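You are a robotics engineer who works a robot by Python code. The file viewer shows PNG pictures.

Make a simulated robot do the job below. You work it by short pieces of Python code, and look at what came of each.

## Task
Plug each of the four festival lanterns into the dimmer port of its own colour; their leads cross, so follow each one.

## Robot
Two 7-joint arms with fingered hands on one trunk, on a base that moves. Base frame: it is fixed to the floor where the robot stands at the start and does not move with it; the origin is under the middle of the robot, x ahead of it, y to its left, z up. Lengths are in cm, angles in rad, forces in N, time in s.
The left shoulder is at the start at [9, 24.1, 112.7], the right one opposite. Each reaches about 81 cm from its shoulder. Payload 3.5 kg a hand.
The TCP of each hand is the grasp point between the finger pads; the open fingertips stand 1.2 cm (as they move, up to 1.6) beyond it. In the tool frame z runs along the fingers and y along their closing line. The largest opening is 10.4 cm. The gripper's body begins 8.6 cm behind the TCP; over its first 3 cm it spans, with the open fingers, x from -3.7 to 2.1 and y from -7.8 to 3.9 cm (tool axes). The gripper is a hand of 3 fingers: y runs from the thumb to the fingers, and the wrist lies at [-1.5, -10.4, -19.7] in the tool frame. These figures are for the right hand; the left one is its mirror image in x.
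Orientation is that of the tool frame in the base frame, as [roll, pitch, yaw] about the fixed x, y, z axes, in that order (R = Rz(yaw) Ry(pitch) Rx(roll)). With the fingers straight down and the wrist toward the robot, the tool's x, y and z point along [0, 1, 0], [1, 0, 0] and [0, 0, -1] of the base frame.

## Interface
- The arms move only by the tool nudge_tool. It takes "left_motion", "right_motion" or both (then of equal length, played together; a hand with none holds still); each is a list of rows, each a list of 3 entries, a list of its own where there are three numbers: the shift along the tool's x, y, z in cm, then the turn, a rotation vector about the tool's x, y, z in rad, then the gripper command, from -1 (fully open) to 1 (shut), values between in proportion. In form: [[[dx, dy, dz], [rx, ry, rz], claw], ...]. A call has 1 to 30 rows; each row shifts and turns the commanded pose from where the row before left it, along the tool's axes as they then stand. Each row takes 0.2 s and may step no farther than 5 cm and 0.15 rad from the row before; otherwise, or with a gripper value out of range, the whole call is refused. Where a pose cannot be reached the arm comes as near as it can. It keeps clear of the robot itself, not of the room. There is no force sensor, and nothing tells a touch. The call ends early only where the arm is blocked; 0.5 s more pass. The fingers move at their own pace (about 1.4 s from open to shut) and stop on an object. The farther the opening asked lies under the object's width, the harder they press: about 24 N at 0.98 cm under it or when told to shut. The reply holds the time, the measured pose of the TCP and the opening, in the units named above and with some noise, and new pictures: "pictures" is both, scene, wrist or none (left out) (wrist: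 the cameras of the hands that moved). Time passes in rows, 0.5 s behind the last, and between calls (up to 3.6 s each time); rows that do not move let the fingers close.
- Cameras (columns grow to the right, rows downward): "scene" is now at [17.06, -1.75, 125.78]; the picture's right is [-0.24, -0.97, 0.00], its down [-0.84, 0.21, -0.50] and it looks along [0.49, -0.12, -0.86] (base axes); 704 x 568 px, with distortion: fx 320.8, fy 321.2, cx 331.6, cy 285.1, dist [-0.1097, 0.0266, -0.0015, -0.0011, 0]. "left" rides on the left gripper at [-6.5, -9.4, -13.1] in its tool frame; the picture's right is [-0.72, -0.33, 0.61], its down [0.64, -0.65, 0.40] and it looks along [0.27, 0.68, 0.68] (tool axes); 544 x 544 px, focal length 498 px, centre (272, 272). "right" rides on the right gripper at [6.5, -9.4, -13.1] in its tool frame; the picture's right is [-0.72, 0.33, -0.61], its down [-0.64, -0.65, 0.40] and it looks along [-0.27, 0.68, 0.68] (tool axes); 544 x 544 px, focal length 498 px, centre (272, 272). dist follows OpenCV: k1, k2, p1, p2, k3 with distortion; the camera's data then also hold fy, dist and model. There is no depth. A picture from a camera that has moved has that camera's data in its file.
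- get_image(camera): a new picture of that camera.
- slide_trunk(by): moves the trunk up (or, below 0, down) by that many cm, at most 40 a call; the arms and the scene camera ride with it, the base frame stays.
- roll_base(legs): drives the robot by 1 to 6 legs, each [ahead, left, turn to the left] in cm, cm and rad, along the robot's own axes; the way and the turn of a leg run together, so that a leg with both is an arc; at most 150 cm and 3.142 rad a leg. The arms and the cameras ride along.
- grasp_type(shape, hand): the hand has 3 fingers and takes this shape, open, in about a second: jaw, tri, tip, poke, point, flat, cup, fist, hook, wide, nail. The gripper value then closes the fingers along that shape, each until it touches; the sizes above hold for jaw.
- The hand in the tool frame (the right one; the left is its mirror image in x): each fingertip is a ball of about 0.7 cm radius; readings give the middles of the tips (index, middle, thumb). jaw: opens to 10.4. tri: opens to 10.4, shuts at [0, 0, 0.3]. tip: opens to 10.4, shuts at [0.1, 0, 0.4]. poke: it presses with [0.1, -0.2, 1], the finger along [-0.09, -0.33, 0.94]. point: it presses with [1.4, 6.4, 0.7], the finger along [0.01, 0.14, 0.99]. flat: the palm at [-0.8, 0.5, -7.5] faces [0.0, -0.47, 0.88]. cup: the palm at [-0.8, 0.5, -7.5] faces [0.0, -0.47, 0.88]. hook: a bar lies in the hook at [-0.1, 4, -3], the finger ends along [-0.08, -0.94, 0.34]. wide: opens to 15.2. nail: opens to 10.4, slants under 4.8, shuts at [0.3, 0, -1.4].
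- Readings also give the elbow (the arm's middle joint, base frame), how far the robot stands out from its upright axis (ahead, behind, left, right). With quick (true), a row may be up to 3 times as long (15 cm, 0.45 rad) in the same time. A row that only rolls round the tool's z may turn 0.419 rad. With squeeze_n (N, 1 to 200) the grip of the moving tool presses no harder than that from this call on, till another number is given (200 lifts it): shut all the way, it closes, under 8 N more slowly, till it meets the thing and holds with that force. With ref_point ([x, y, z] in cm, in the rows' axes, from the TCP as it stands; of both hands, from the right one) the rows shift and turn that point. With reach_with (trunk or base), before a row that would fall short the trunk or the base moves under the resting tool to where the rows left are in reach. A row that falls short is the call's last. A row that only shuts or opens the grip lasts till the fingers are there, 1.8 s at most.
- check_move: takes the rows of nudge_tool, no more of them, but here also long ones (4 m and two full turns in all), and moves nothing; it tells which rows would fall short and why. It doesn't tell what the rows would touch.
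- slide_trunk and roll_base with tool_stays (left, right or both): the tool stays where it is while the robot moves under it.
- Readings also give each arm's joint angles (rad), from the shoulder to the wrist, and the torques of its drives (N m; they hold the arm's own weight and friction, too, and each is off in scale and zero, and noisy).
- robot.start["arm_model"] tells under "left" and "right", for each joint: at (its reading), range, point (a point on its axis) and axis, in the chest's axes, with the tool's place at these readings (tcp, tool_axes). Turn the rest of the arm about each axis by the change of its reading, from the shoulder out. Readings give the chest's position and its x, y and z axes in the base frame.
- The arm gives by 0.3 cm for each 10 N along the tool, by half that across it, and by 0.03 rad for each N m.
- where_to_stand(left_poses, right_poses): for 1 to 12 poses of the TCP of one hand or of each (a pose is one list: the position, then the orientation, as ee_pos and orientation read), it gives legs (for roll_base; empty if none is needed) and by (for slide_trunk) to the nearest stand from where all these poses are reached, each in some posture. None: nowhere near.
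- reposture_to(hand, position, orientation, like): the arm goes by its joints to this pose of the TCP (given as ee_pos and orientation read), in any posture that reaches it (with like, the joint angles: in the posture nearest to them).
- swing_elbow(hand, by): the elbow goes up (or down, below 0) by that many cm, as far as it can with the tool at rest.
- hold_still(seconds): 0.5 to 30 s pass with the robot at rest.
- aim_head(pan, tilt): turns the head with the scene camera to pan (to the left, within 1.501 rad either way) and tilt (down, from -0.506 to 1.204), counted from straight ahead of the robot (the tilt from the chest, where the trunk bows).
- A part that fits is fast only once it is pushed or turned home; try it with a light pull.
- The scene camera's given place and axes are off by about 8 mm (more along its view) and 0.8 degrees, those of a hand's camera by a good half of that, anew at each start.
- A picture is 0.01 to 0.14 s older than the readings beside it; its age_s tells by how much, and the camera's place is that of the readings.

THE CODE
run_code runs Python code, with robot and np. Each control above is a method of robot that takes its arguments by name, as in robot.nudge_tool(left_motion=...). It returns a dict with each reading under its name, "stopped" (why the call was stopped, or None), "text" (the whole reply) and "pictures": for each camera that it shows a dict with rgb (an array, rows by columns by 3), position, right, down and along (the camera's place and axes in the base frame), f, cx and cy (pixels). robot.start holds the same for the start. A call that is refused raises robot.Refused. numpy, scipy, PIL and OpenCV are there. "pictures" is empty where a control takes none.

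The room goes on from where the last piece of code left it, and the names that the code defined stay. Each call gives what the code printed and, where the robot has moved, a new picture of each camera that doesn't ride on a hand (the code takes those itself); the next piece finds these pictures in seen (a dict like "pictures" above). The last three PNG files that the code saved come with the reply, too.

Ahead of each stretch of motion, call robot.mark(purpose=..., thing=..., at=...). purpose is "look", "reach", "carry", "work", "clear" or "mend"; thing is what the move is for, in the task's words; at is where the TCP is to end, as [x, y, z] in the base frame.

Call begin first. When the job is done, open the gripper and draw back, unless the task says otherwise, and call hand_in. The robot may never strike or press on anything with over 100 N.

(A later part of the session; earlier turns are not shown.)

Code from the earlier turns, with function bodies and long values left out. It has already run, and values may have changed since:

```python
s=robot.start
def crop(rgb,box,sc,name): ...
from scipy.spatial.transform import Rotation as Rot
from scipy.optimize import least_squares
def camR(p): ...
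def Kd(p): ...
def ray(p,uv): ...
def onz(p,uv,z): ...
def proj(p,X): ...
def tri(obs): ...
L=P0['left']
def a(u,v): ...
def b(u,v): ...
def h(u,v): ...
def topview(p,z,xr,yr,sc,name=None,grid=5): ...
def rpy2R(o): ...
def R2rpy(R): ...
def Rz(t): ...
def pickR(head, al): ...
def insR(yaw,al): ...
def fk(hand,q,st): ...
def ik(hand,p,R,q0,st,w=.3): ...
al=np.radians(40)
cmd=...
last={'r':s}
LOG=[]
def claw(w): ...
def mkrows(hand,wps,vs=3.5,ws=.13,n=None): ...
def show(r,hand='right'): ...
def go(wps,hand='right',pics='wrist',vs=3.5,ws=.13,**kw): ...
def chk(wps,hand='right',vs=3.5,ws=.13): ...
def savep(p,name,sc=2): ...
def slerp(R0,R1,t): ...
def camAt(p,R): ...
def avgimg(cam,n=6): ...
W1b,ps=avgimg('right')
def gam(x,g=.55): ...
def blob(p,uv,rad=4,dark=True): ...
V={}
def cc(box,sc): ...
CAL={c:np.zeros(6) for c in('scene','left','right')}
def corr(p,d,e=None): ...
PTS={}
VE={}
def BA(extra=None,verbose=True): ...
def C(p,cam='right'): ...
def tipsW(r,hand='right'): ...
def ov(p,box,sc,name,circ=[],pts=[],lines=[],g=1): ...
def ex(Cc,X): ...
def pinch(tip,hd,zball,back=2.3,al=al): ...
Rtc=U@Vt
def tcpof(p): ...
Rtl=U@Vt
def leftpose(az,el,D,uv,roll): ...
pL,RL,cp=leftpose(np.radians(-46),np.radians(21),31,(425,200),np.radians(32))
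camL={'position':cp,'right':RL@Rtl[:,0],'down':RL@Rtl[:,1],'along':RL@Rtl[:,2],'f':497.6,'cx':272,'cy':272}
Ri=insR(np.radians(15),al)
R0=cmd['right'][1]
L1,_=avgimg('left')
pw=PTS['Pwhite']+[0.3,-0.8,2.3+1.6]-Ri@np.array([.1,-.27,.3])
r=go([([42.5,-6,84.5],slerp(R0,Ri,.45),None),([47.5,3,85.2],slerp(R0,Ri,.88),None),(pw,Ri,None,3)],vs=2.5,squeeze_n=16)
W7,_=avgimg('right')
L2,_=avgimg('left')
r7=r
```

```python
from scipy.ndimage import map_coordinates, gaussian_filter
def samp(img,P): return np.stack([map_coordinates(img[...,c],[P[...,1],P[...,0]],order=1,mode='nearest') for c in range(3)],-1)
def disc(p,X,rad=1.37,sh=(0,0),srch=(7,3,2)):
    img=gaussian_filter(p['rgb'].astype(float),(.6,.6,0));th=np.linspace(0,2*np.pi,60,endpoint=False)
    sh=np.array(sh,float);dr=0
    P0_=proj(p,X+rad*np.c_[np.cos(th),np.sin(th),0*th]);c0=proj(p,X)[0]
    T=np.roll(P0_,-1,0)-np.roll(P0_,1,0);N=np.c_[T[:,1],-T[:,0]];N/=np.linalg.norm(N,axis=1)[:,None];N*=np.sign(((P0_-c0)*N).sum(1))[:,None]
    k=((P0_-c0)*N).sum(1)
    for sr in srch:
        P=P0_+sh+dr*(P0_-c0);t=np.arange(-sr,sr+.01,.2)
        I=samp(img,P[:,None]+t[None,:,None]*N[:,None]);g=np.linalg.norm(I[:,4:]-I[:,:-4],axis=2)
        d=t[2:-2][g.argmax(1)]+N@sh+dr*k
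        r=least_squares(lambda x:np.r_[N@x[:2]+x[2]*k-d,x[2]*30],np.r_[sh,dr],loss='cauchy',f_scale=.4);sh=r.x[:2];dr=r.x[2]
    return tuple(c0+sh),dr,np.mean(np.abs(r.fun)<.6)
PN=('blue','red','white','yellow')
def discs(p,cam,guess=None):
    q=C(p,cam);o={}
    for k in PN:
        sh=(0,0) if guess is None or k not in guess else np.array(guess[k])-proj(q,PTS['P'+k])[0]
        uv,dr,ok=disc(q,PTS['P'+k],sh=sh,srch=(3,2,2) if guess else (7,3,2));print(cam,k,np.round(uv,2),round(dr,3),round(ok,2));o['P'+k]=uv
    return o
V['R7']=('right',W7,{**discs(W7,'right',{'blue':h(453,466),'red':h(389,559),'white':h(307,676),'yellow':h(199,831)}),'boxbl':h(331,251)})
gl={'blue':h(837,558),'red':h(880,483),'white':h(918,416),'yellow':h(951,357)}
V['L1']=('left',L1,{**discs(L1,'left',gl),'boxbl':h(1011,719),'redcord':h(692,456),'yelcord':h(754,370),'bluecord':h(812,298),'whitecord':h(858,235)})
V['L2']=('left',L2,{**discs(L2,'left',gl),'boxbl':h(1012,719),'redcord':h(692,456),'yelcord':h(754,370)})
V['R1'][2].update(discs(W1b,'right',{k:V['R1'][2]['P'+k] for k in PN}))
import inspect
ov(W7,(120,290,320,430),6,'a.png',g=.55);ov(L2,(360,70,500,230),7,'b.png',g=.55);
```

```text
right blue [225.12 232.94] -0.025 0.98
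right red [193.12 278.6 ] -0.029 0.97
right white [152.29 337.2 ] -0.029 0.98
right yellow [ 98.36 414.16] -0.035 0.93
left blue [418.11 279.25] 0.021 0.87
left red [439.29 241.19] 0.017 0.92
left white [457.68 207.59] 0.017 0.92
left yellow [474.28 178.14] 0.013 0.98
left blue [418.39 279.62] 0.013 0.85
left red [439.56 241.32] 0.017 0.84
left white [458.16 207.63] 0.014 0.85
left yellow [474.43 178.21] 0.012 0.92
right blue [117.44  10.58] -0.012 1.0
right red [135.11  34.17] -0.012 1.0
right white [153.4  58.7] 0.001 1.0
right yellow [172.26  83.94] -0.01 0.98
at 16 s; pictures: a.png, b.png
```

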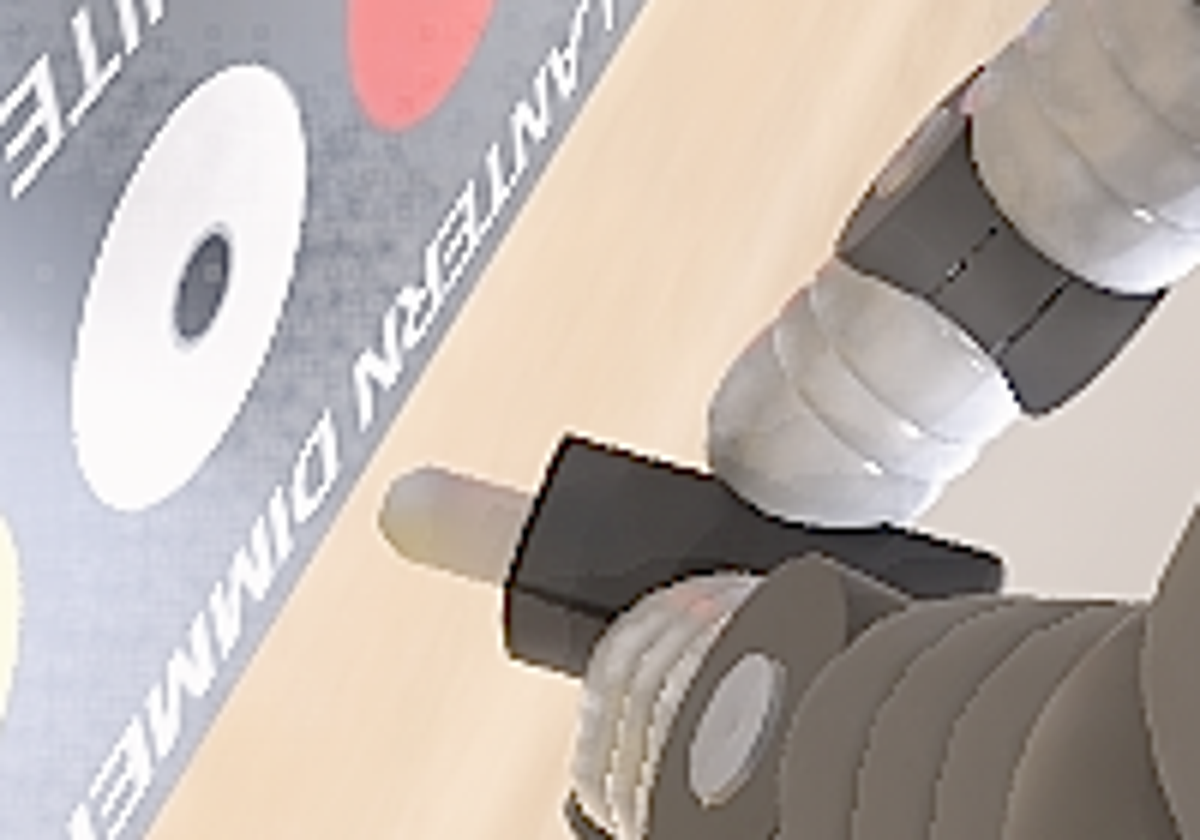

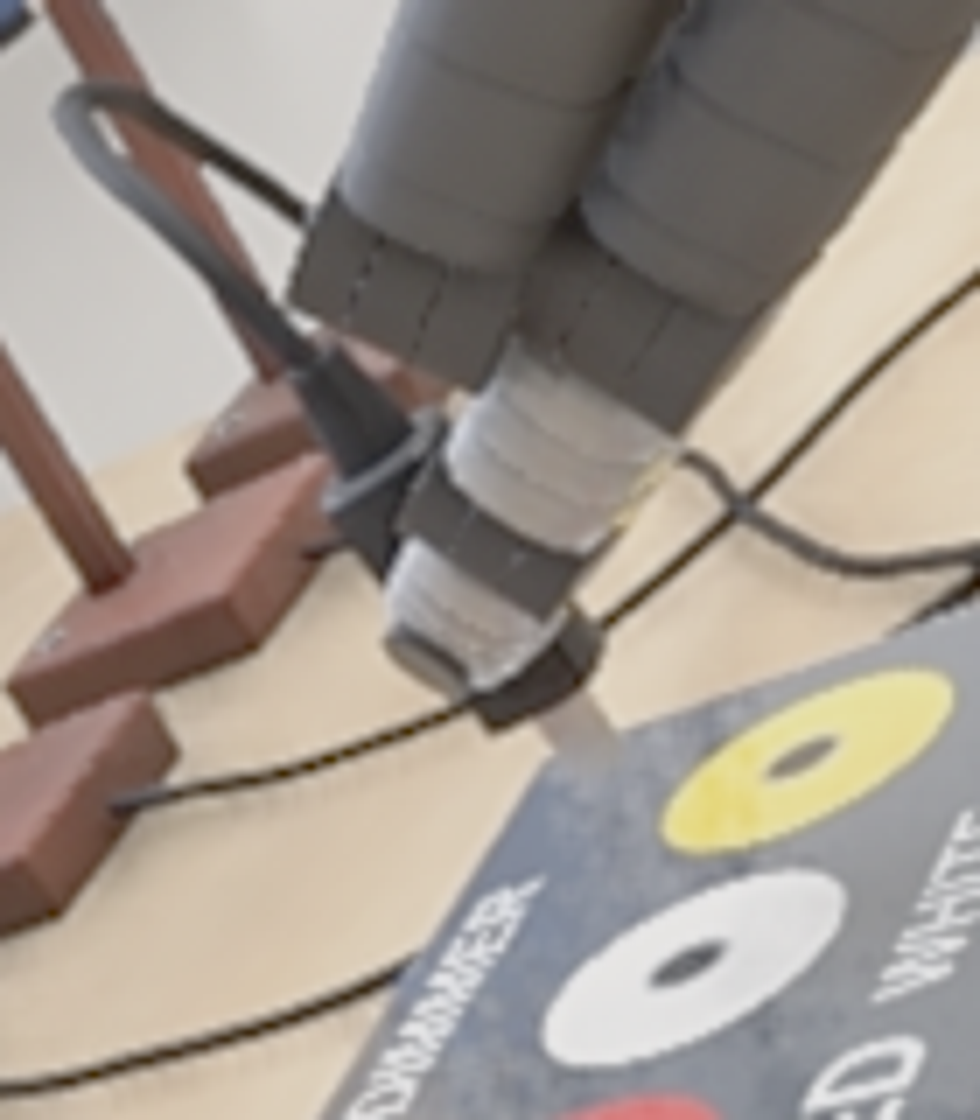

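```python
def BA(extra=None,verbose=True):
    names=sorted({f for v in V.values() for f in v[2] if sum(f in w[2] for w in V.values())>1})
    X0=[PTS[f] if f in PTS else tri([(v[1],v[2][f]) for v in V.values() if f in v[2]])[0] for f in names]
    cams=list(CAL);vs=list(V)
    sg={'scene':np.r_[.5,.5,.7,[.009]*3],'left':np.r_[.3,.3,.6,[.005]*3],'right':np.r_[.3,.3,.6,[.005]*3]}
    sv=np.r_[[.07]*3,[.0015]*3]
    def un(x): return {c:x[6*i:6*i+6] for i,c in enumerate(cams)},{v:x[18+6*i:24+6*i] for i,v in enumerate(vs)},dict(zip(names,x[18+6*len(vs):].reshape(-1,3)))
    def f(x,det=False):
        Cc,E,X=un(x);res=[Cc[c]/sg[c] for c in cams]+[E[v]/sv for v in vs]
        for v in vs:
            c,p,ob=V[v];fs=[k for k in ob if k in X]
            if not fs: continue
            q=corr(p,Cc[c],E[v]);d=proj(q,[X[k] for k in fs])-np.array([ob[k] for k in fs])
            w=np.array([.25 if k[0]=='P' else .9 for k in fs]);res.append((d/w[:,None]).ravel())
            if det: print(v,E[v][:3],{k:np.round(e,1).tolist() for k,e in zip(fs,d) if np.abs(e).max()>(.3 if k[0]=='P' else .9)})
        pz=[X['P'+k] for k in PN]
        res.append(np.diff([p[2] for p in pz])/.005);res.append(np.diff(pz,2,axis=0).ravel()/.005)
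        if extra: res.append(extra(Cc,X))
        return np.concatenate(res)
    x0=np.r_[np.concatenate([CAL[c] for c in cams]),np.concatenate([VE.get(v,np.zeros(6)) for v in vs]),np.ravel(X0)]
    r=least_squares(f,x0,x_scale='jac',loss='soft_l1',f_scale=2);Cc,E,X=un(r.x);CAL.update(Cc);PTS.update(X);VE.update(E)
    if verbose:
        f(r.x,True)
        for c in cams: print(c,Cc[c][:3],np.degrees(Cc[c][3:]))
        for k in names:
            if k[0] in 'PT' or k[:3]=='box': print(k,X[k])
BA(ex)
HW=.47;BL=2.5;PL=1.0
MP={'tip':[0,0,PL],'ball':[0,0,PL-.275],'FL':[HW,HW,0],'FR':[HW,-HW,0],'FLb':[-HW,HW,0],'FRb':[-HW,-HW,0],
    'RL':[HW,HW,-BL],'RR':[HW,-HW,-BL],'RLb':[-HW,HW,-BL],'RRb':[-HW,-HW,-BL],'relief':[0,0,-BL-1.0]}
# plug frame: x = face that lay up, y = index side, z = toward pin
def plugR0(Rt): return Rt@np.array([[np.sin(al),0,-np.cos(al)],[0,1,0],[np.cos(al),0,np.sin(al)]]).T
def fitplug(obs,p0,R0_):
    def f(x):
        R=R0_@Rot.from_rotvec(x[3:]).as_matrix()
        res=[((proj(q,[x[:3]+R@MP[k] for k in ob])-np.array(list(ob.values())))).ravel() for q,ob in obs]
        return np.r_[np.concatenate(res),x[3:]*2]
    r=least_squares(f,np.r_[p0,0,0,0],loss='soft_l1',f_scale=1);x=r.x
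    print('res',r.fun[:-3].round(1));return x[:3],R0_@Rot.from_rotvec(x[3:]).as_matrix()
def plugov(q,P,R,box,sc,name=None,g=.55,port=None):
    w=lambda k:P+R@MP[k]
    ln=[(w(a_),w(b_)) for a_,b_ in [('FL','FR'),('FR','FRb'),('FRb','FLb'),('FLb','FL'),('RL','RR'),('RR','RRb'),('RRb','RLb'),('RLb','RL'),('FL','RL'),('FR','RR'),('FLb','RLb'),('FRb','RRb')]]
    pts=[w('relief')]
    if port is not None: pts+=[port+[0,0,z] for z in (0,1,2)]
    return ov(q,box,sc,name,circ=[(w('ball'),.275)],lines=ln,pts=pts,g=g)
qR=corr(W7,CAL['right'],VE['R7']);qL=corr(L2,CAL['left'],VE['L2'])
cr=cc((120,290),6);cl=cc((360,70),7)
oR={'tip':cr(379,506),'ball':cr(428,516),'FL':cr(567,435),'FR':cr(507,583),'FRb':cr(507,654),'RL':cr(1002,555)}
oL={'ball':cl(587,742),'FLb':cl(494,733),'FL':cl(587,680),'FR':cl(603,632),'RLb':cl(326,503),'RR':cl(437,410),'relief':cl(308,362)}
P,Rg=fitplug([(qR,oR),(qL,oL)],cmd['right'][0]-[0,0,1.5],plugR0(Ri))
print('front',P,'axis',Rg[:,2],'tip',P+Rg@MP['tip'],'port',PTS['Pwhite'],'x',Rg[:,0])
plugov(qR,P,Rg,(120,290,320,430),6,'a.png',port=PTS['Pwhite']);plugov(qL,P,Rg,(390,100,490,230),8,'b.png',port=PTS['Pwhite']);
```

```text
S0 [-0.011  0.04  -0.025] {'redcord': [-0.4, -0.9]}
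L0 [-0.072  0.042 -0.055] {'rsL': [-0.5, -1.2]}
R0 [-0.01   0.    -0.004] {}
R1 [0.057 0.001 0.063] {'rsL': [-1.5, 0.3], 'wFR': [-0.1, 1.0]}
R2 [-0.063  0.002 -0.013] {}
S2 [-0.02   0.027 -0.002] {}
R3 [ 0.05  -0.004  0.022] {}
S3 [-0.017  0.028 -0.007] {}
R7 [-0.14   0.026 -0.05 ] {}
L1 [-0.022 -0.047  0.024] {}
L2 [-0.018 -0.049  0.029] {}
scene [0.332 0.154 0.393] [ 0.048 -0.063  0.086]
left [-0.344 -0.003  0.636] [-0.403 -0.116 -0.065]
right [ 0.179 -0.196  0.916] [-0.257  0.027  0.488]
Pblue [47.76  17.006 79.948]
Pred [48.41  13.667 79.949]
Pwhite [49.061 10.326 79.95 ]
Pyellow [49.71   6.987 79.951]
Tblue [ 33.673 -21.507  76.684]
Tred [ 32.795 -24.813  76.684]
Twhite [ 32.589 -13.572  76.681]
Tyellow [27.927 -9.663 76.678]
boxbl [43.75  18.538 76.129]
boxbr [46.563  4.074 76.149]
res [-0.  -0.7 -0.6 -0.3  0.5  0.4  0.8  0.3  2.2  0.8 -0.5  0.2  0.9  0.4 -0.3  0.2  0.1  0.4  0.  -0.3 -0.   1.3  0.4 -0.7  1.   0.6]
front [49.553  9.552 82.575] axis [-0.063 -0.079 -0.995] tip [49.491  9.473 81.58 ] port [49.061 10.326 79.95 ] x [-0.93  -0.356  0.087]
at 16 s; pictures: a.png, b.png
```

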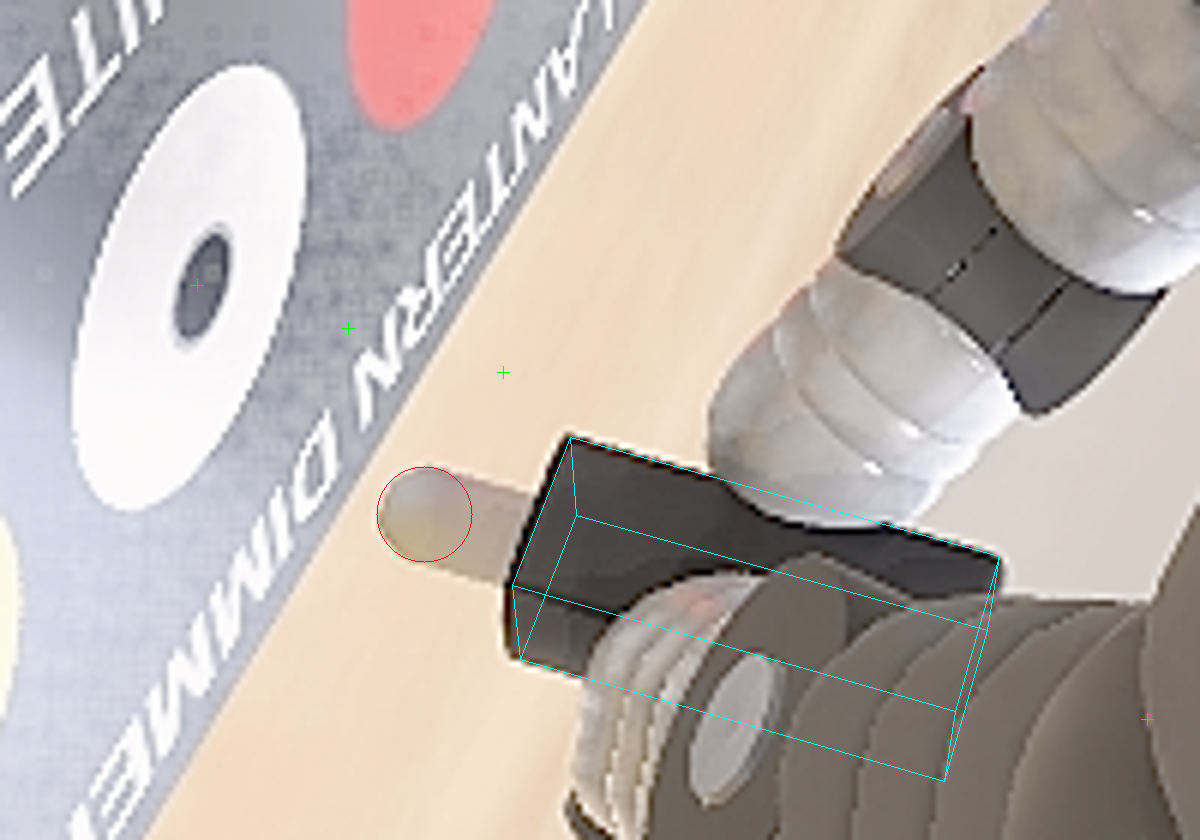

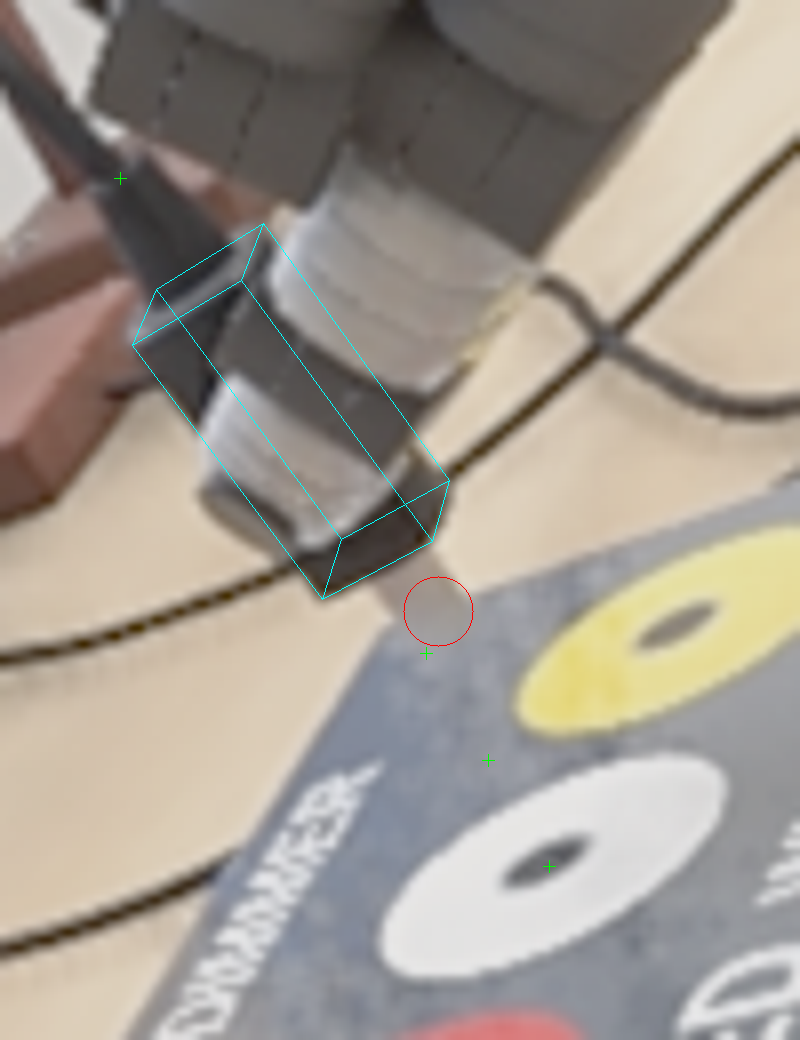

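```python
def align(P,Rg,target):
    ax=Rg[:,2];v=np.cross(ax,[0,0,-1.]);Q=Rot.from_rotvec(v/np.linalg.norm(v)*np.arcsin(np.linalg.norm(v))).as_matrix()
    tip=P+Rg@MP['tip'];return target+Q@(cmd['right'][0]-tip),Q@cmd['right'][1]
def reloc(p,cam,keys=PN,prev=None):
    e=np.zeros(6) if prev is None else prev
    for it in range(2):
        q=corr(p,CAL[cam],e);ob={}
        for k in keys:
            c=proj(q,PTS['P'+k])[0]
            if not(5<c[0]<539 and 5<c[1]<539): continue
            uv,dr,ok=disc(q,PTS['P'+k],srch=(6,3,2) if it==0 else (2.5,2))
            if ok>.42: ob[k]=(uv,ok)
        def f(e):
            q=corr(p,CAL[cam],e)
            return np.r_[((proj(q,[PTS['P'+k] for k in ob])-np.array([v[0] for v in ob.values()]))/.25).ravel(),e/np.r_[[.08]*3,[.0015]*3]]
        r=least_squares(f,e,x_scale=np.r_[[.08]*3,[.0015]*3],loss='soft_l1',f_scale=2);e=r.x
    print(cam,'reloc',e[:3],{k:round(v[1],2) for k,v in ob.items()},(r.fun[:-6]*.25).round(1))
    return corr(p,CAL[cam],e)
def incam(q,P,Rg): Rc=camR(q);return Rc.T@(P-q['position']),Rc.T@Rg
def outcam(q,Pc,Rgc): Rc=camR(q);return q['position']+Rc@Pc,Rc@Rgc
HOLD=incam(qR,P,Rg)
def boxat(q,X,w,h_):
    c=proj(q,X)[0];x=int(np.clip(c[0]-w/2,0,544-w));y=int(np.clip(c[1]-h_/2,0,544-h_));return (x,y,x+w,y+h_)
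def look(col,keys=PN,model=True):
    global qR,qL,P,Rg,cr,cl,bR,bL
    qR=reloc(avgimg('right')[0],'right',keys);qL=reloc(avgimg('left')[0],'left',keys)
    P,Rg=outcam(qR,*HOLD);port=PTS['P'+col]
    print('tip-port',P+Rg@MP['tip']-port,'axis',Rg[:,2])
    bR=boxat(qR,P+[0,0,.2],170,120);bL=boxat(qL,P+[0,0,1],90,110);cr=cc(bR[:2],7);cl=cc(bL[:2],10)
    plugov(qR,P,Rg,bR,7,'a.png',port=port);plugov(qL,P,Rg,bL,10,'b.png',port=port)
p1,R1=align(P,Rg,PTS['Pwhite']+[0,0,.45]);print(p1)
r=go([(p1,R1,None,4)])
look('white')
```

```text
[48.459 10.131 83.204]
t 17.0 stopped None pos [48.37 10.07 83.16] err [-0.089 -0.061 -0.044] rot err [-0.005  0.004  0.004]
 w 0.65 tips [[0.18, 0.78, 0.46], [-0.88, -0.25, -5.83], [-0.11, -1.22, 0.2]] elbow [25.98, -29.38, 88.4] chest [7.14, 0.1, 113.11]
 q [0.756, 0.265, -1.08, 1.92, 0.403, -0.801, -0.86] tau [9.06, -1.72, 3.61, 4.82, -0.18, 0.74, 0.26]
right reloc [-0.171  0.096 -0.004] {'blue': np.float64(0.95), 'red': np.float64(0.98), 'white': np.float64(1.0), 'yellow': np.float64(0.97)} [ 0.   0.2 -0.  -0.   0.1 -0.1 -0.1  0. ]
left reloc [-0.016 -0.045  0.019] {'blue': np.float64(1.0), 'red': np.float64(1.0), 'white': np.float64(0.98), 'yellow': np.float64(0.93)} [-0.  -0.   0.1 -0.1 -0.  -0.  -0.   0.1]
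tip-port [-0.012 -0.104  0.475] axis [-0.001 -0.005 -1.   ]
at 17 s; pictures: scene, a.png, b.png
```

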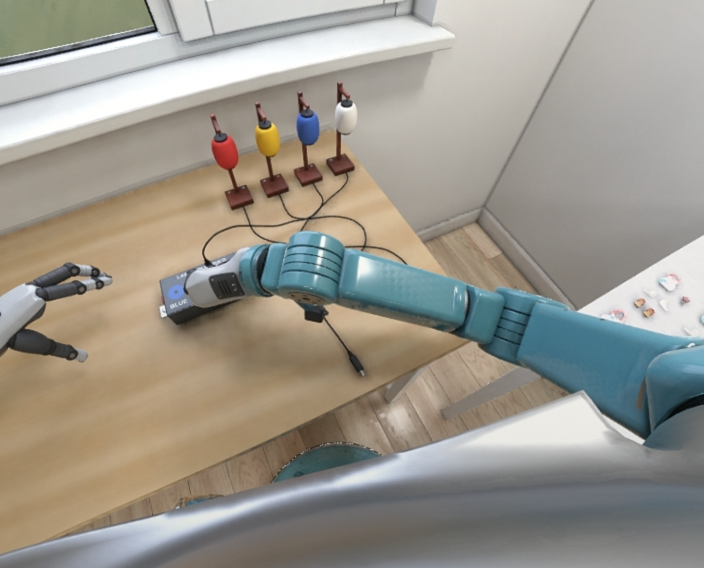

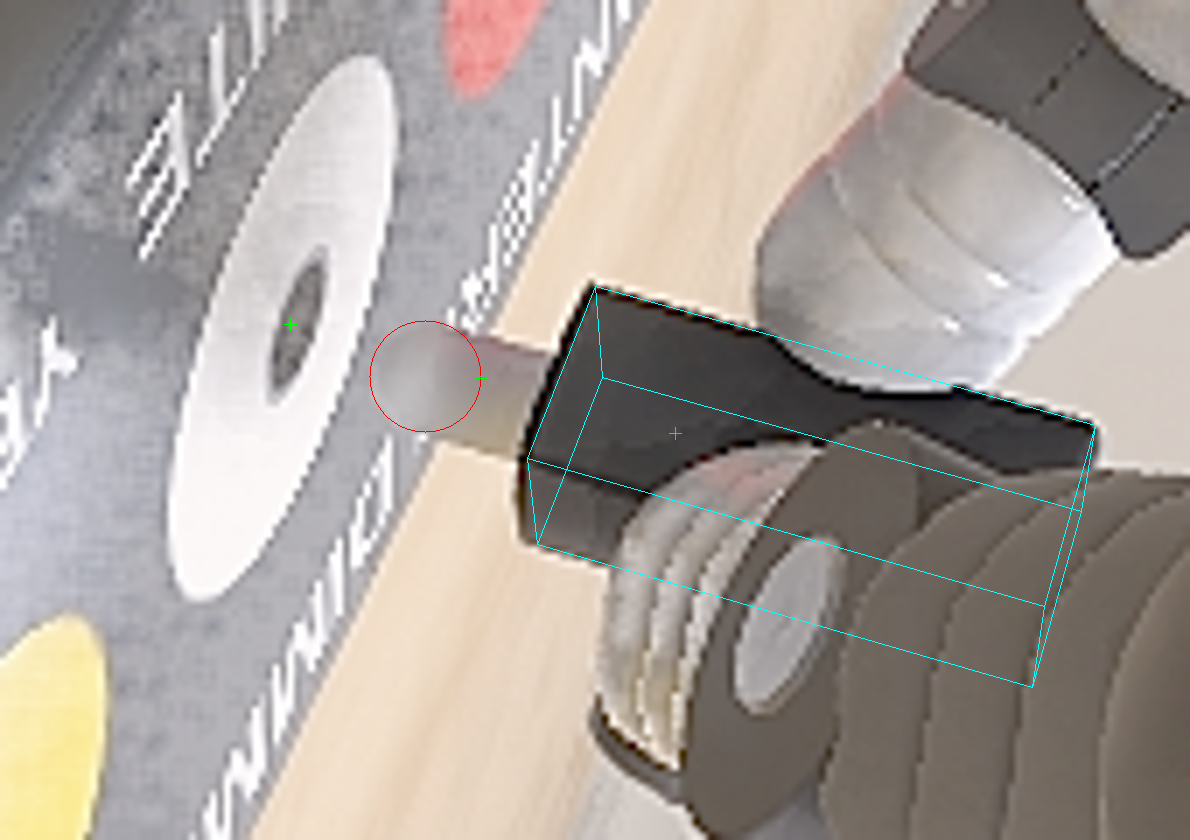

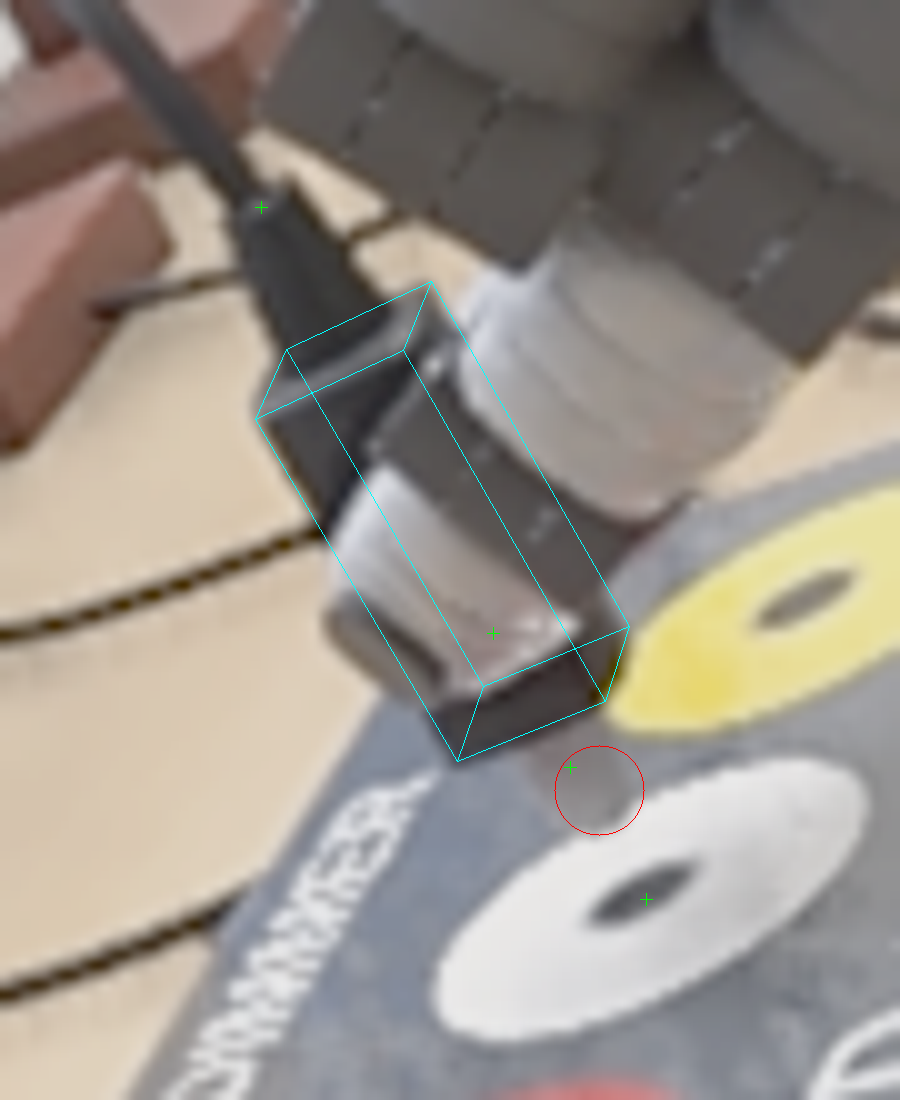

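```python
def jac(r):
    q=np.array(r['right_joint angles']);p,R,_=fk('right',q,r);J=[]
    for i in range(7):
        d=np.zeros(7);d[i]=1e-4;J.append((fk('right',q+d,r)[0]-p)/1e-4/100)
    return np.array(J)
def force(r,r0): return -np.linalg.lstsq(jac(r),np.array(r['right_joint torques'])-np.array(r0['right_joint torques']),rcond=None)[0]
rref=last['r']
robot.mark(purpose='work',thing="white lantern's plug into the white port",at=(cmd['right'][0]+[0,0.07,-1.6]).tolist())
c0=cmd['right'][0].copy()
r=go([(c0+[-.02,.08,-.3],None,None,1),(c0+[-.02,.08,-1.0],None,None,3)]);print('F',force(r,rref))
look('white')
```

```text
t 18.2 stopped None pos [48.22 10.29 82.18] err [-0.219  0.079 -0.024] rot err [-0.001  0.002  0.002]
 w 0.45 tips [[0.88, 0.1, 0.22], [-0.88, -0.25, -5.83], [0.04, -0.59, 0.13]] elbow [25.57, -29.65, 87.68] chest [7.1, 0.11, 113.11]
 q [0.742, 0.265, -1.089, 1.899, 0.396, -0.771, -0.866] tau [9.25, -0.74, 4.17, 3.93, -0.44, 0.63, 0.15]
F [-2.004  0.622  1.011]
right reloc [-0.137  0.044 -0.095] {'blue': np.float64(0.93), 'red': np.float64(0.9), 'white': np.float64(0.82), 'yellow': np.float64(0.8)} [ 0.1 -0.2  0.   0.2 -0.   0.1 -0.1 -0.1]
left reloc [-0.095 -0.058 -0.015] {'blue': np.float64(1.0), 'red': np.float64(1.0), 'white': np.float64(0.98), 'yellow': np.float64(0.72)} [-0.   0.2  0.1 -0.   0.1 -0.1 -0.2 -0.1]
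tip-port [-0.126 -0.089 -0.557] axis [-0.002 -0.006 -1.   ]
at 19 s; pictures: scene, a.png, b.png
```

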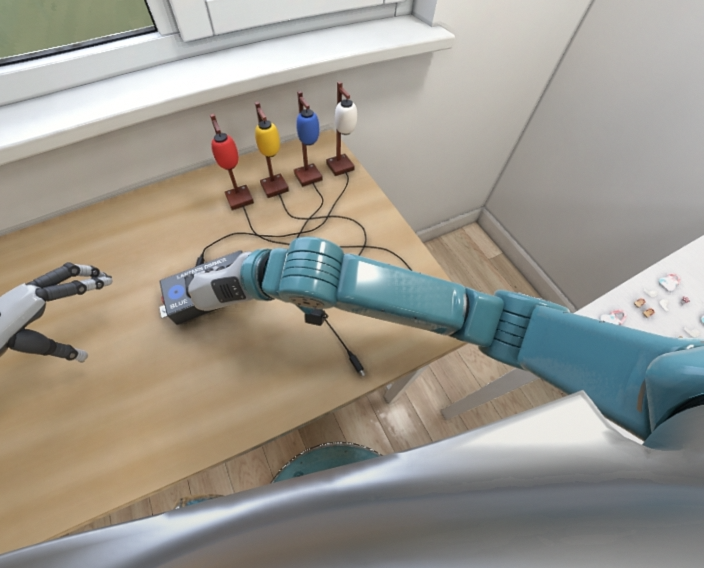

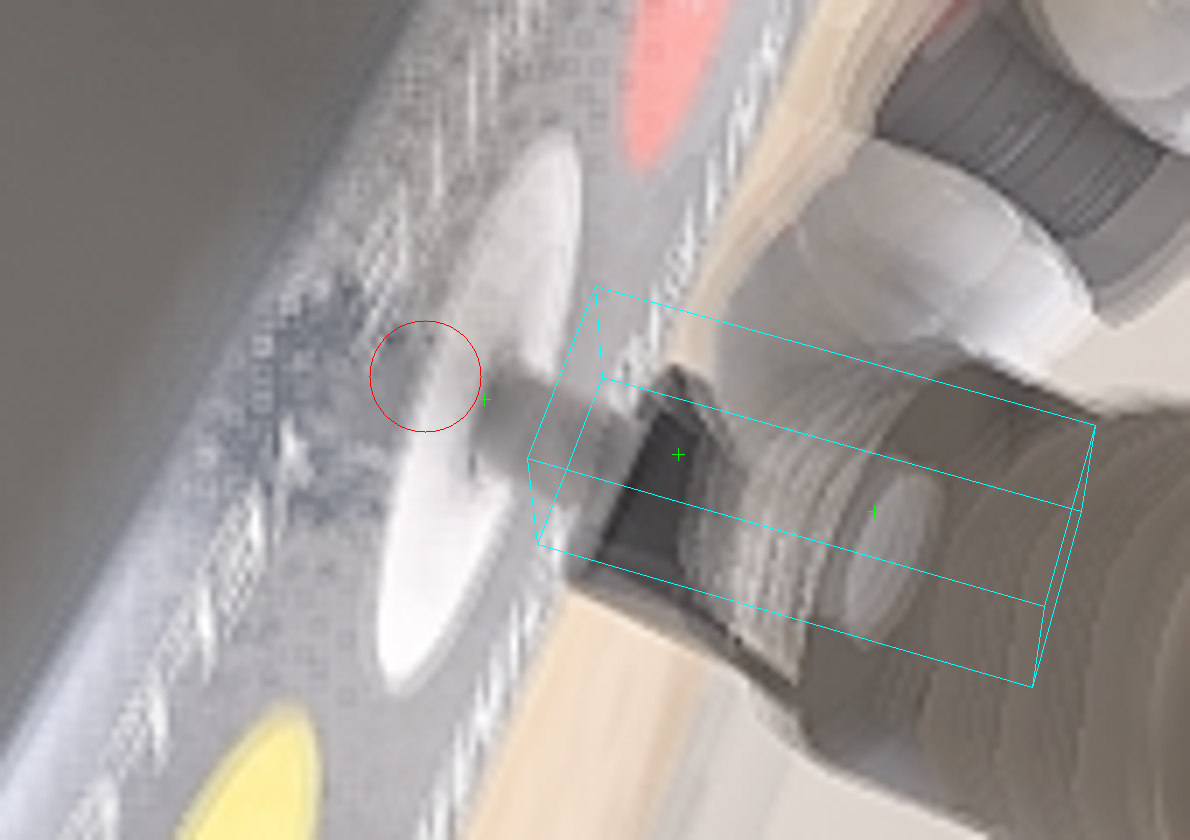

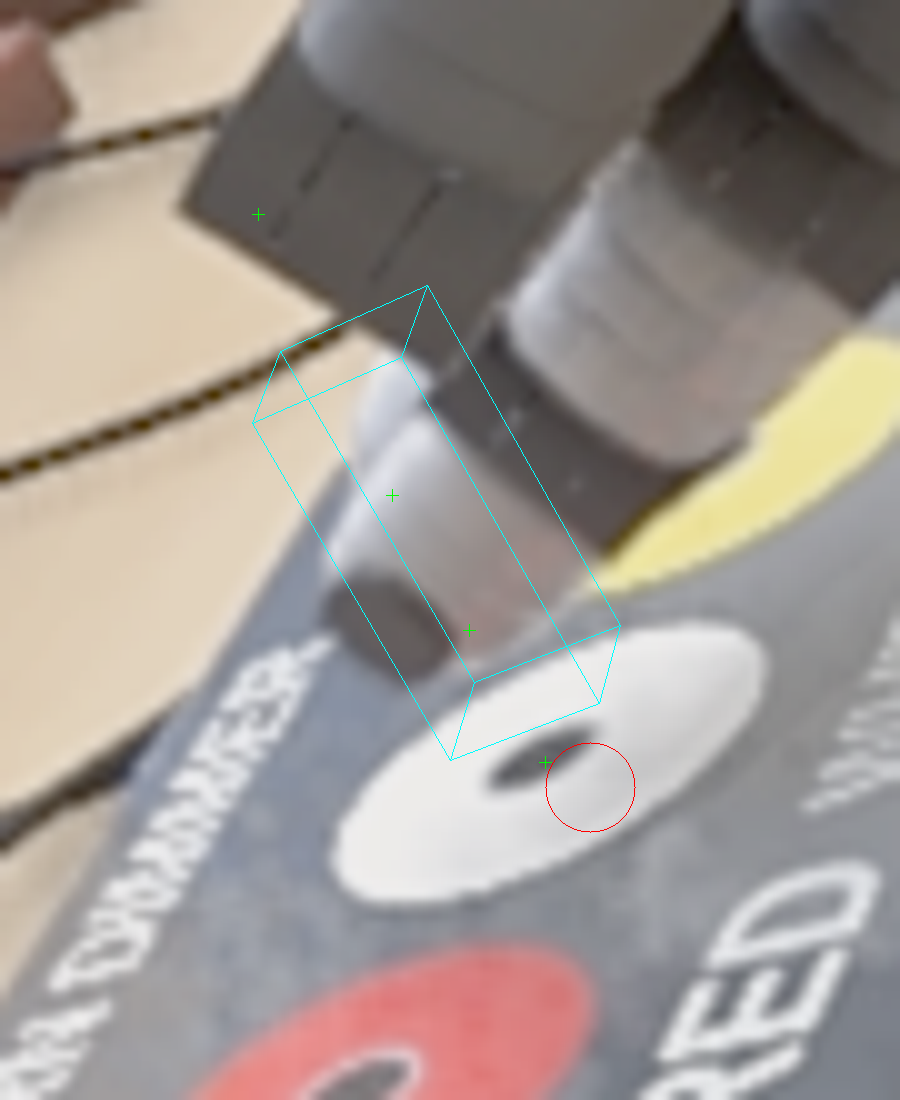

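```python
pr=r['pictures']['right'];savep(pr,'right.png')
Lx,_=avgimg('left',3);savep(Lx,'left.png')
Sx,_=avgimg('scene',3);crop(gam(Sx['rgb'],.7),(140,150,400,340),4.5,'a.png')
print(r['text'])
```

```text
time: 18.2
left_ee_pos: [42.97, 27.41, 85.19]
left_orientation: [2.647, 0.154, 0.879]
left_grip_width: 10.36
left_shape: jaw
left_fingertips: [[-0.59, 5.79, 0.31], [1.06, 5.88, 0.5], [0.0, -5.87, 0.17]]
left_joint angles: [-0.028, 1.66, -0.443, 2.168, 0.853, 0.178, 0.513]
left_joint torques: [4.62, 9.66, 4.37, 1.48, 0.33, 0.71, 0.04]
left_elbow: [11.86, 53.99, 113.5]
right_ee_pos: [48.22, 10.29, 82.18]
right_orientation: [3.039, 0.949, -2.959]
right_grip_width: 0.45
right_shape: tip
right_fingertips: [[0.88, 0.1, 0.22], [-0.88, -0.25, -5.83], [0.04, -0.59, 0.13]]
right_joint angles: [0.742, 0.265, -1.089, 1.899, 0.396, -0.771, -0.866]
right_joint torques: [9.25, -0.74, 4.17, 3.93, -0.44, 0.63, 0.15]
right_elbow: [25.57, -29.65, 87.68]
right joints allow a turn about the tool's z of: [0.698, -3.491]
trunk travel left (down, up): [-22.5, 52.9]
robot x, y, heading: [0.4, 0.24, -0.005]
stands out: [49.8, 24.0, 60.9, 35.9]
chest position: [7.1, 0.11, 113.11]
chest axes: [[0.9807, 0.0, -0.1953], [-0.0001, 1.0, -0.0001], [0.1953, 0.0001, 0.9807]]
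head pan, tilt: [-0.244, 1.044]
at 19 s; pictures: right.png, left.png, a.png
```

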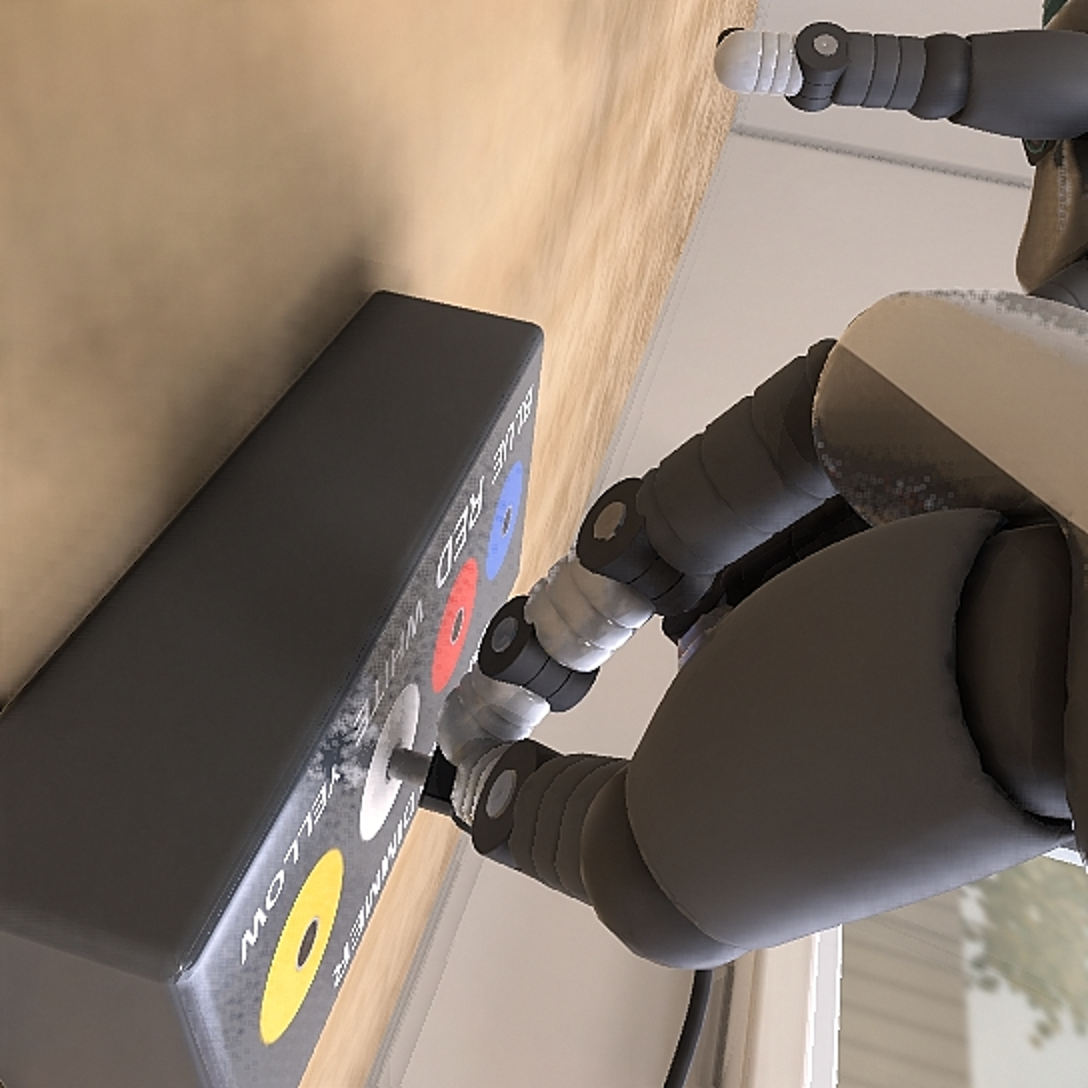

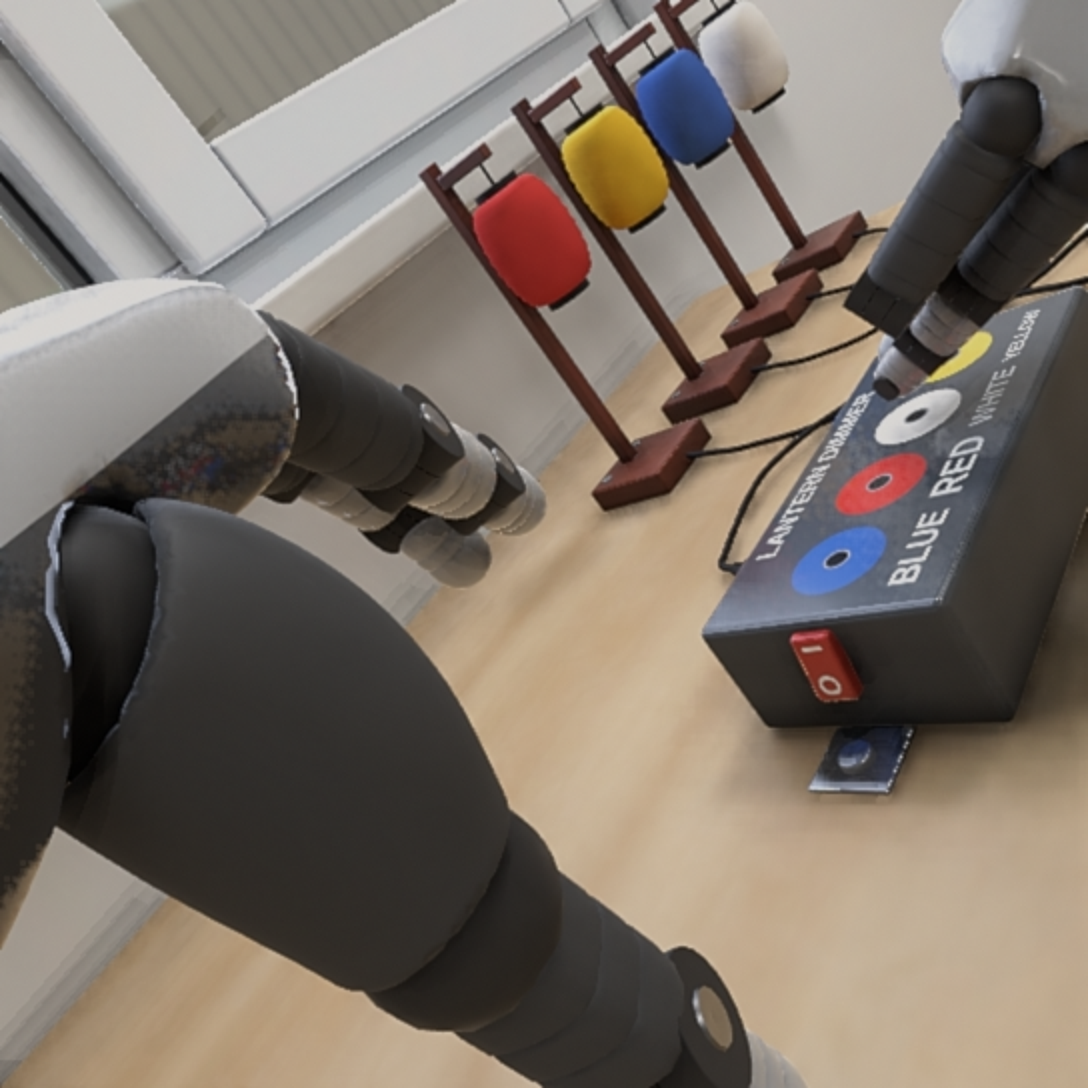

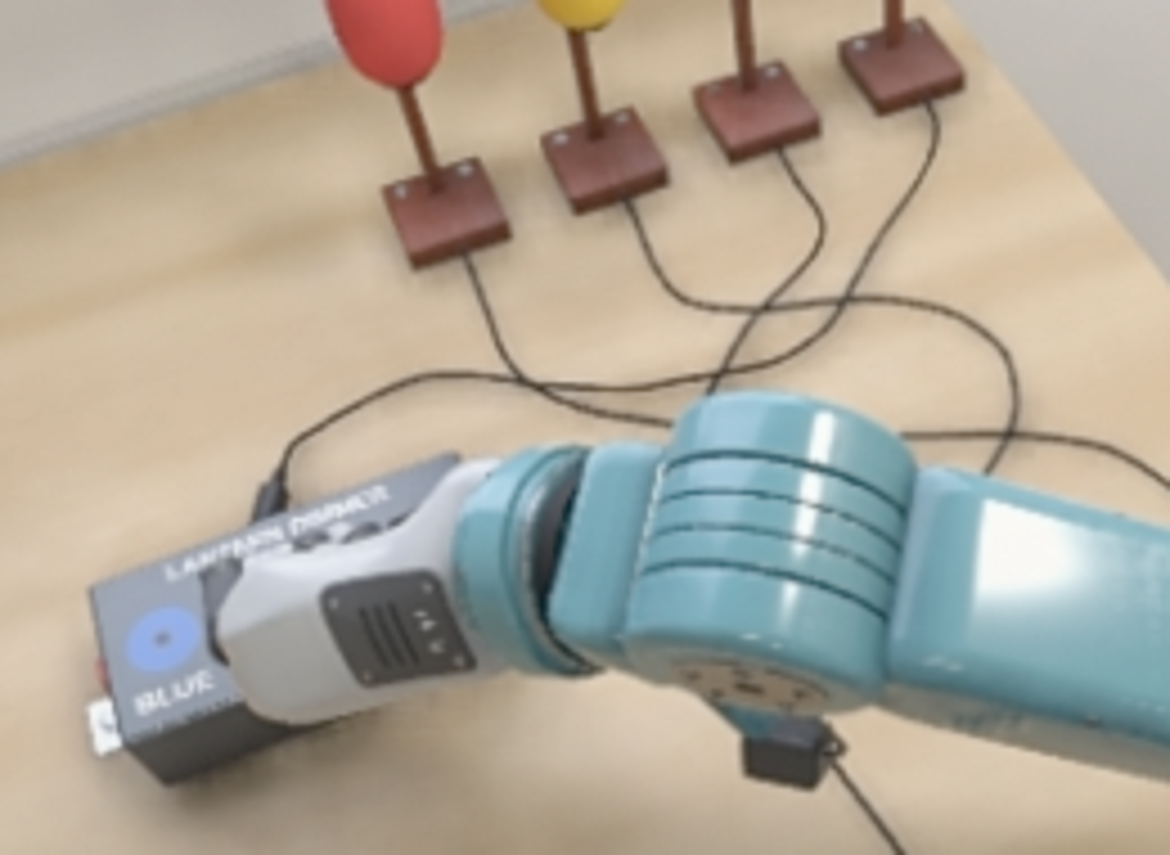

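```python
def Ctool():
    d=CAL['right'];return np.array([6.5,-9.4,-13.1])+Rtc@d[:3],Rtc@Rot.from_rotvec(d[3:]).as_matrix()
tc,Rc=Ctool();Pt=tc+Rc@HOLD[0];Rt=Rc@HOLD[1];print(Pt,Rt)
for T in r7['right_fingertips']: print(Rt.T@(np.array(T)-Pt))
# on table
for nm,rr in (('closed',LOG[4]),('down',LOG[3])):
    p,R,_=fk('right',rr['right_joint angles'],rr);print(nm,p+np.array(rr['right_fingertips'])@R.T)
q=C(pr);crop(gam(pr['rgb'],.6),(150,310,290,440),8,'a.png')
for rr in LOG[-6:]: print(rr['time'],rr['right_fingertips'],rr['right_grip_width'])
```

```text
[ 0.842 -0.201  1.604] [[ 0.57   0.11   0.814]
 [-0.101  0.993 -0.064]
 [-0.815 -0.046  0.577]]
[ 0.456  0.953 -1.262]
[ 5.085  0.104 -5.689]
[ 0.705 -1.052 -1.52 ]
closed [[ 34.7   -12.365  76.994]
 [ 38.903 -13.458  80.248]
 [ 34.985 -14.641  77.057]]
down [[ 34.816 -11.486  77.028]
 [ 38.904 -13.458  80.247]
 [ 35.138 -15.223  77.106]]
7.8 [[0.12, 0.98, 0.53], [-0.94, -0.4, -4.61], [0.06, -1.31, 0.4]] 0.18
9.1 [[0.17, 0.79, 0.41], [-0.93, -0.23, -5.76], [0.02, -1.33, 0.22]] 0.7
12.1 [[0.17, 0.79, 0.41], [-0.88, -0.25, -5.83], [0.15, -1.29, 0.28]] 0.73
15.6 [[0.18, 0.78, 0.46], [-0.88, -0.25, -5.83], [-0.11, -1.22, 0.2]] 0.63
17.0 [[0.18, 0.78, 0.46], [-0.88, -0.25, -5.83], [-0.11, -1.22, 0.2]] 0.65
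18.2 [[0.88, 0.1, 0.22], [-0.88, -0.25, -5.83], [0.04, -0.59, 0.13]] 0.45
at 19 s; pictures: a.png
```

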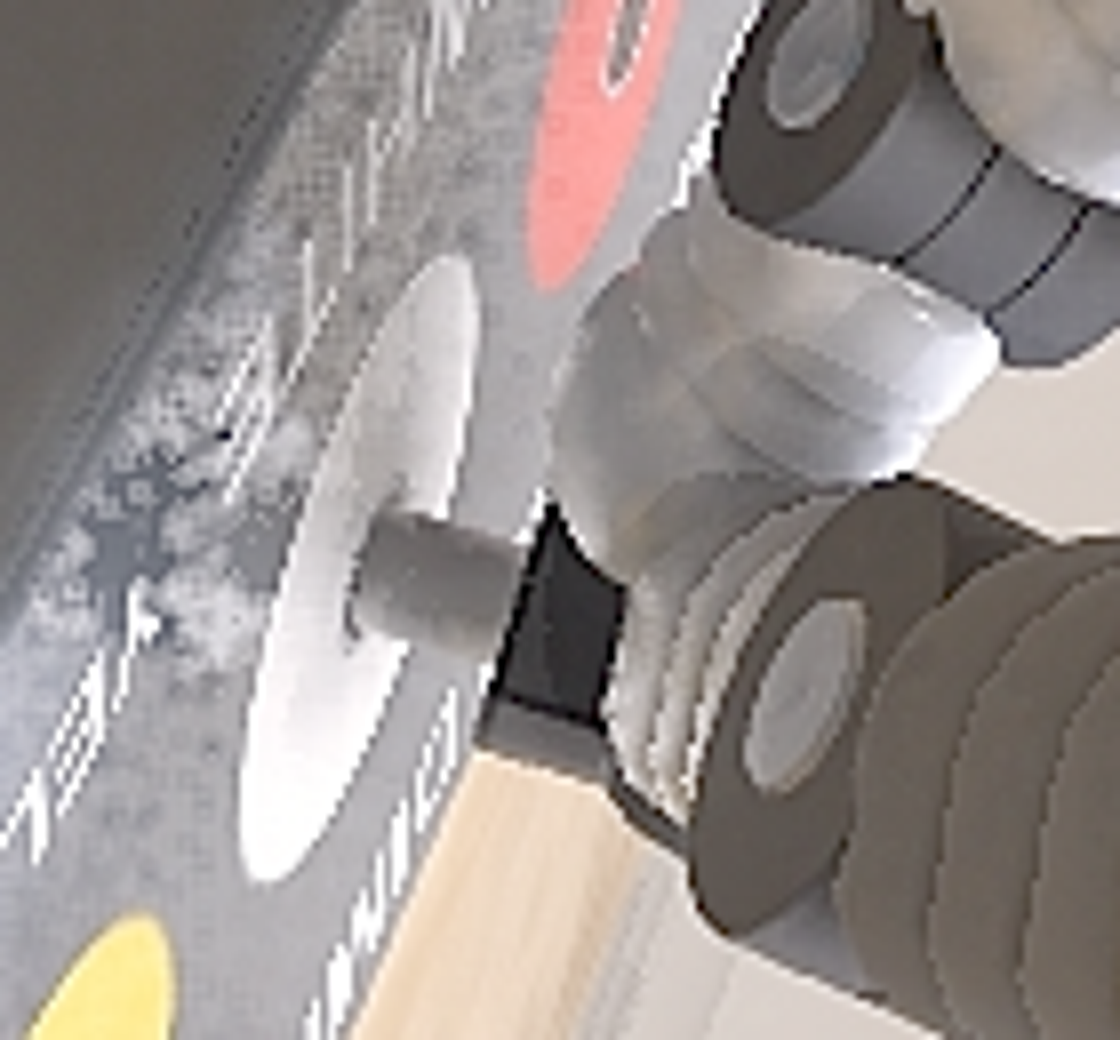

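```python
qS=C(Sx,'scene');cs=cc((140,150),4.5)
print('ports in scene',proj(qS,PTS['Pblue']),cs(162,638))
A=onz(qS,cs(275,487),76.9);B=onz(qS,cs(260,521),76.9);Cq=onz(qS,cs(286,458),76.6);print(A,B,Cq,np.degrees(np.arctan2(*(B-Cq)[1::-1])))
topview(qS,76.7,(42,75),(-15,25),26,'map.png')
qL1=corr(L1,CAL['left'],VE['L1']);qL0=corr(L,CAL['left'],VE['L0']);qR1=corr(W1b,CAL['right'],VE['R1'])
print('red lantern',tri([(qL1,h(532,240)),(qL0,h(784,346))]),'red post top',tri([(qL1,h(430,172)),(qL0,h(679,248))]),'arm end',tri([(qL1,h(487,152)),(qL0,h(742,293))]))
print('yel lantern',tri([(qL1,h(615,168)),(qL0,h(916,193))]))
```

```text
ports in scene [[175.319 291.829]] (175.5, 291.27777777777777)
[56.156 13.492 76.9  ] [54.578 14.173 76.9  ] [57.81  13.068 76.6  ] 161.13076741935058
red lantern (array([68.501,  4.568, 89.547]), [0.03592773159311928, 0.03592773159313286]) red post top (array([71.522,  5.105, 94.718]), [0.002743582348029574, 0.002743582348025505]) arm end (array([67.838,  4.459, 93.858]), [0.04347489346949085, 0.04347489346949826])
yel lantern (array([70.046, -3.274, 89.556]), [0.016797374813588062, 0.016797374813590785])
at 19 s; pictures: map.png
```

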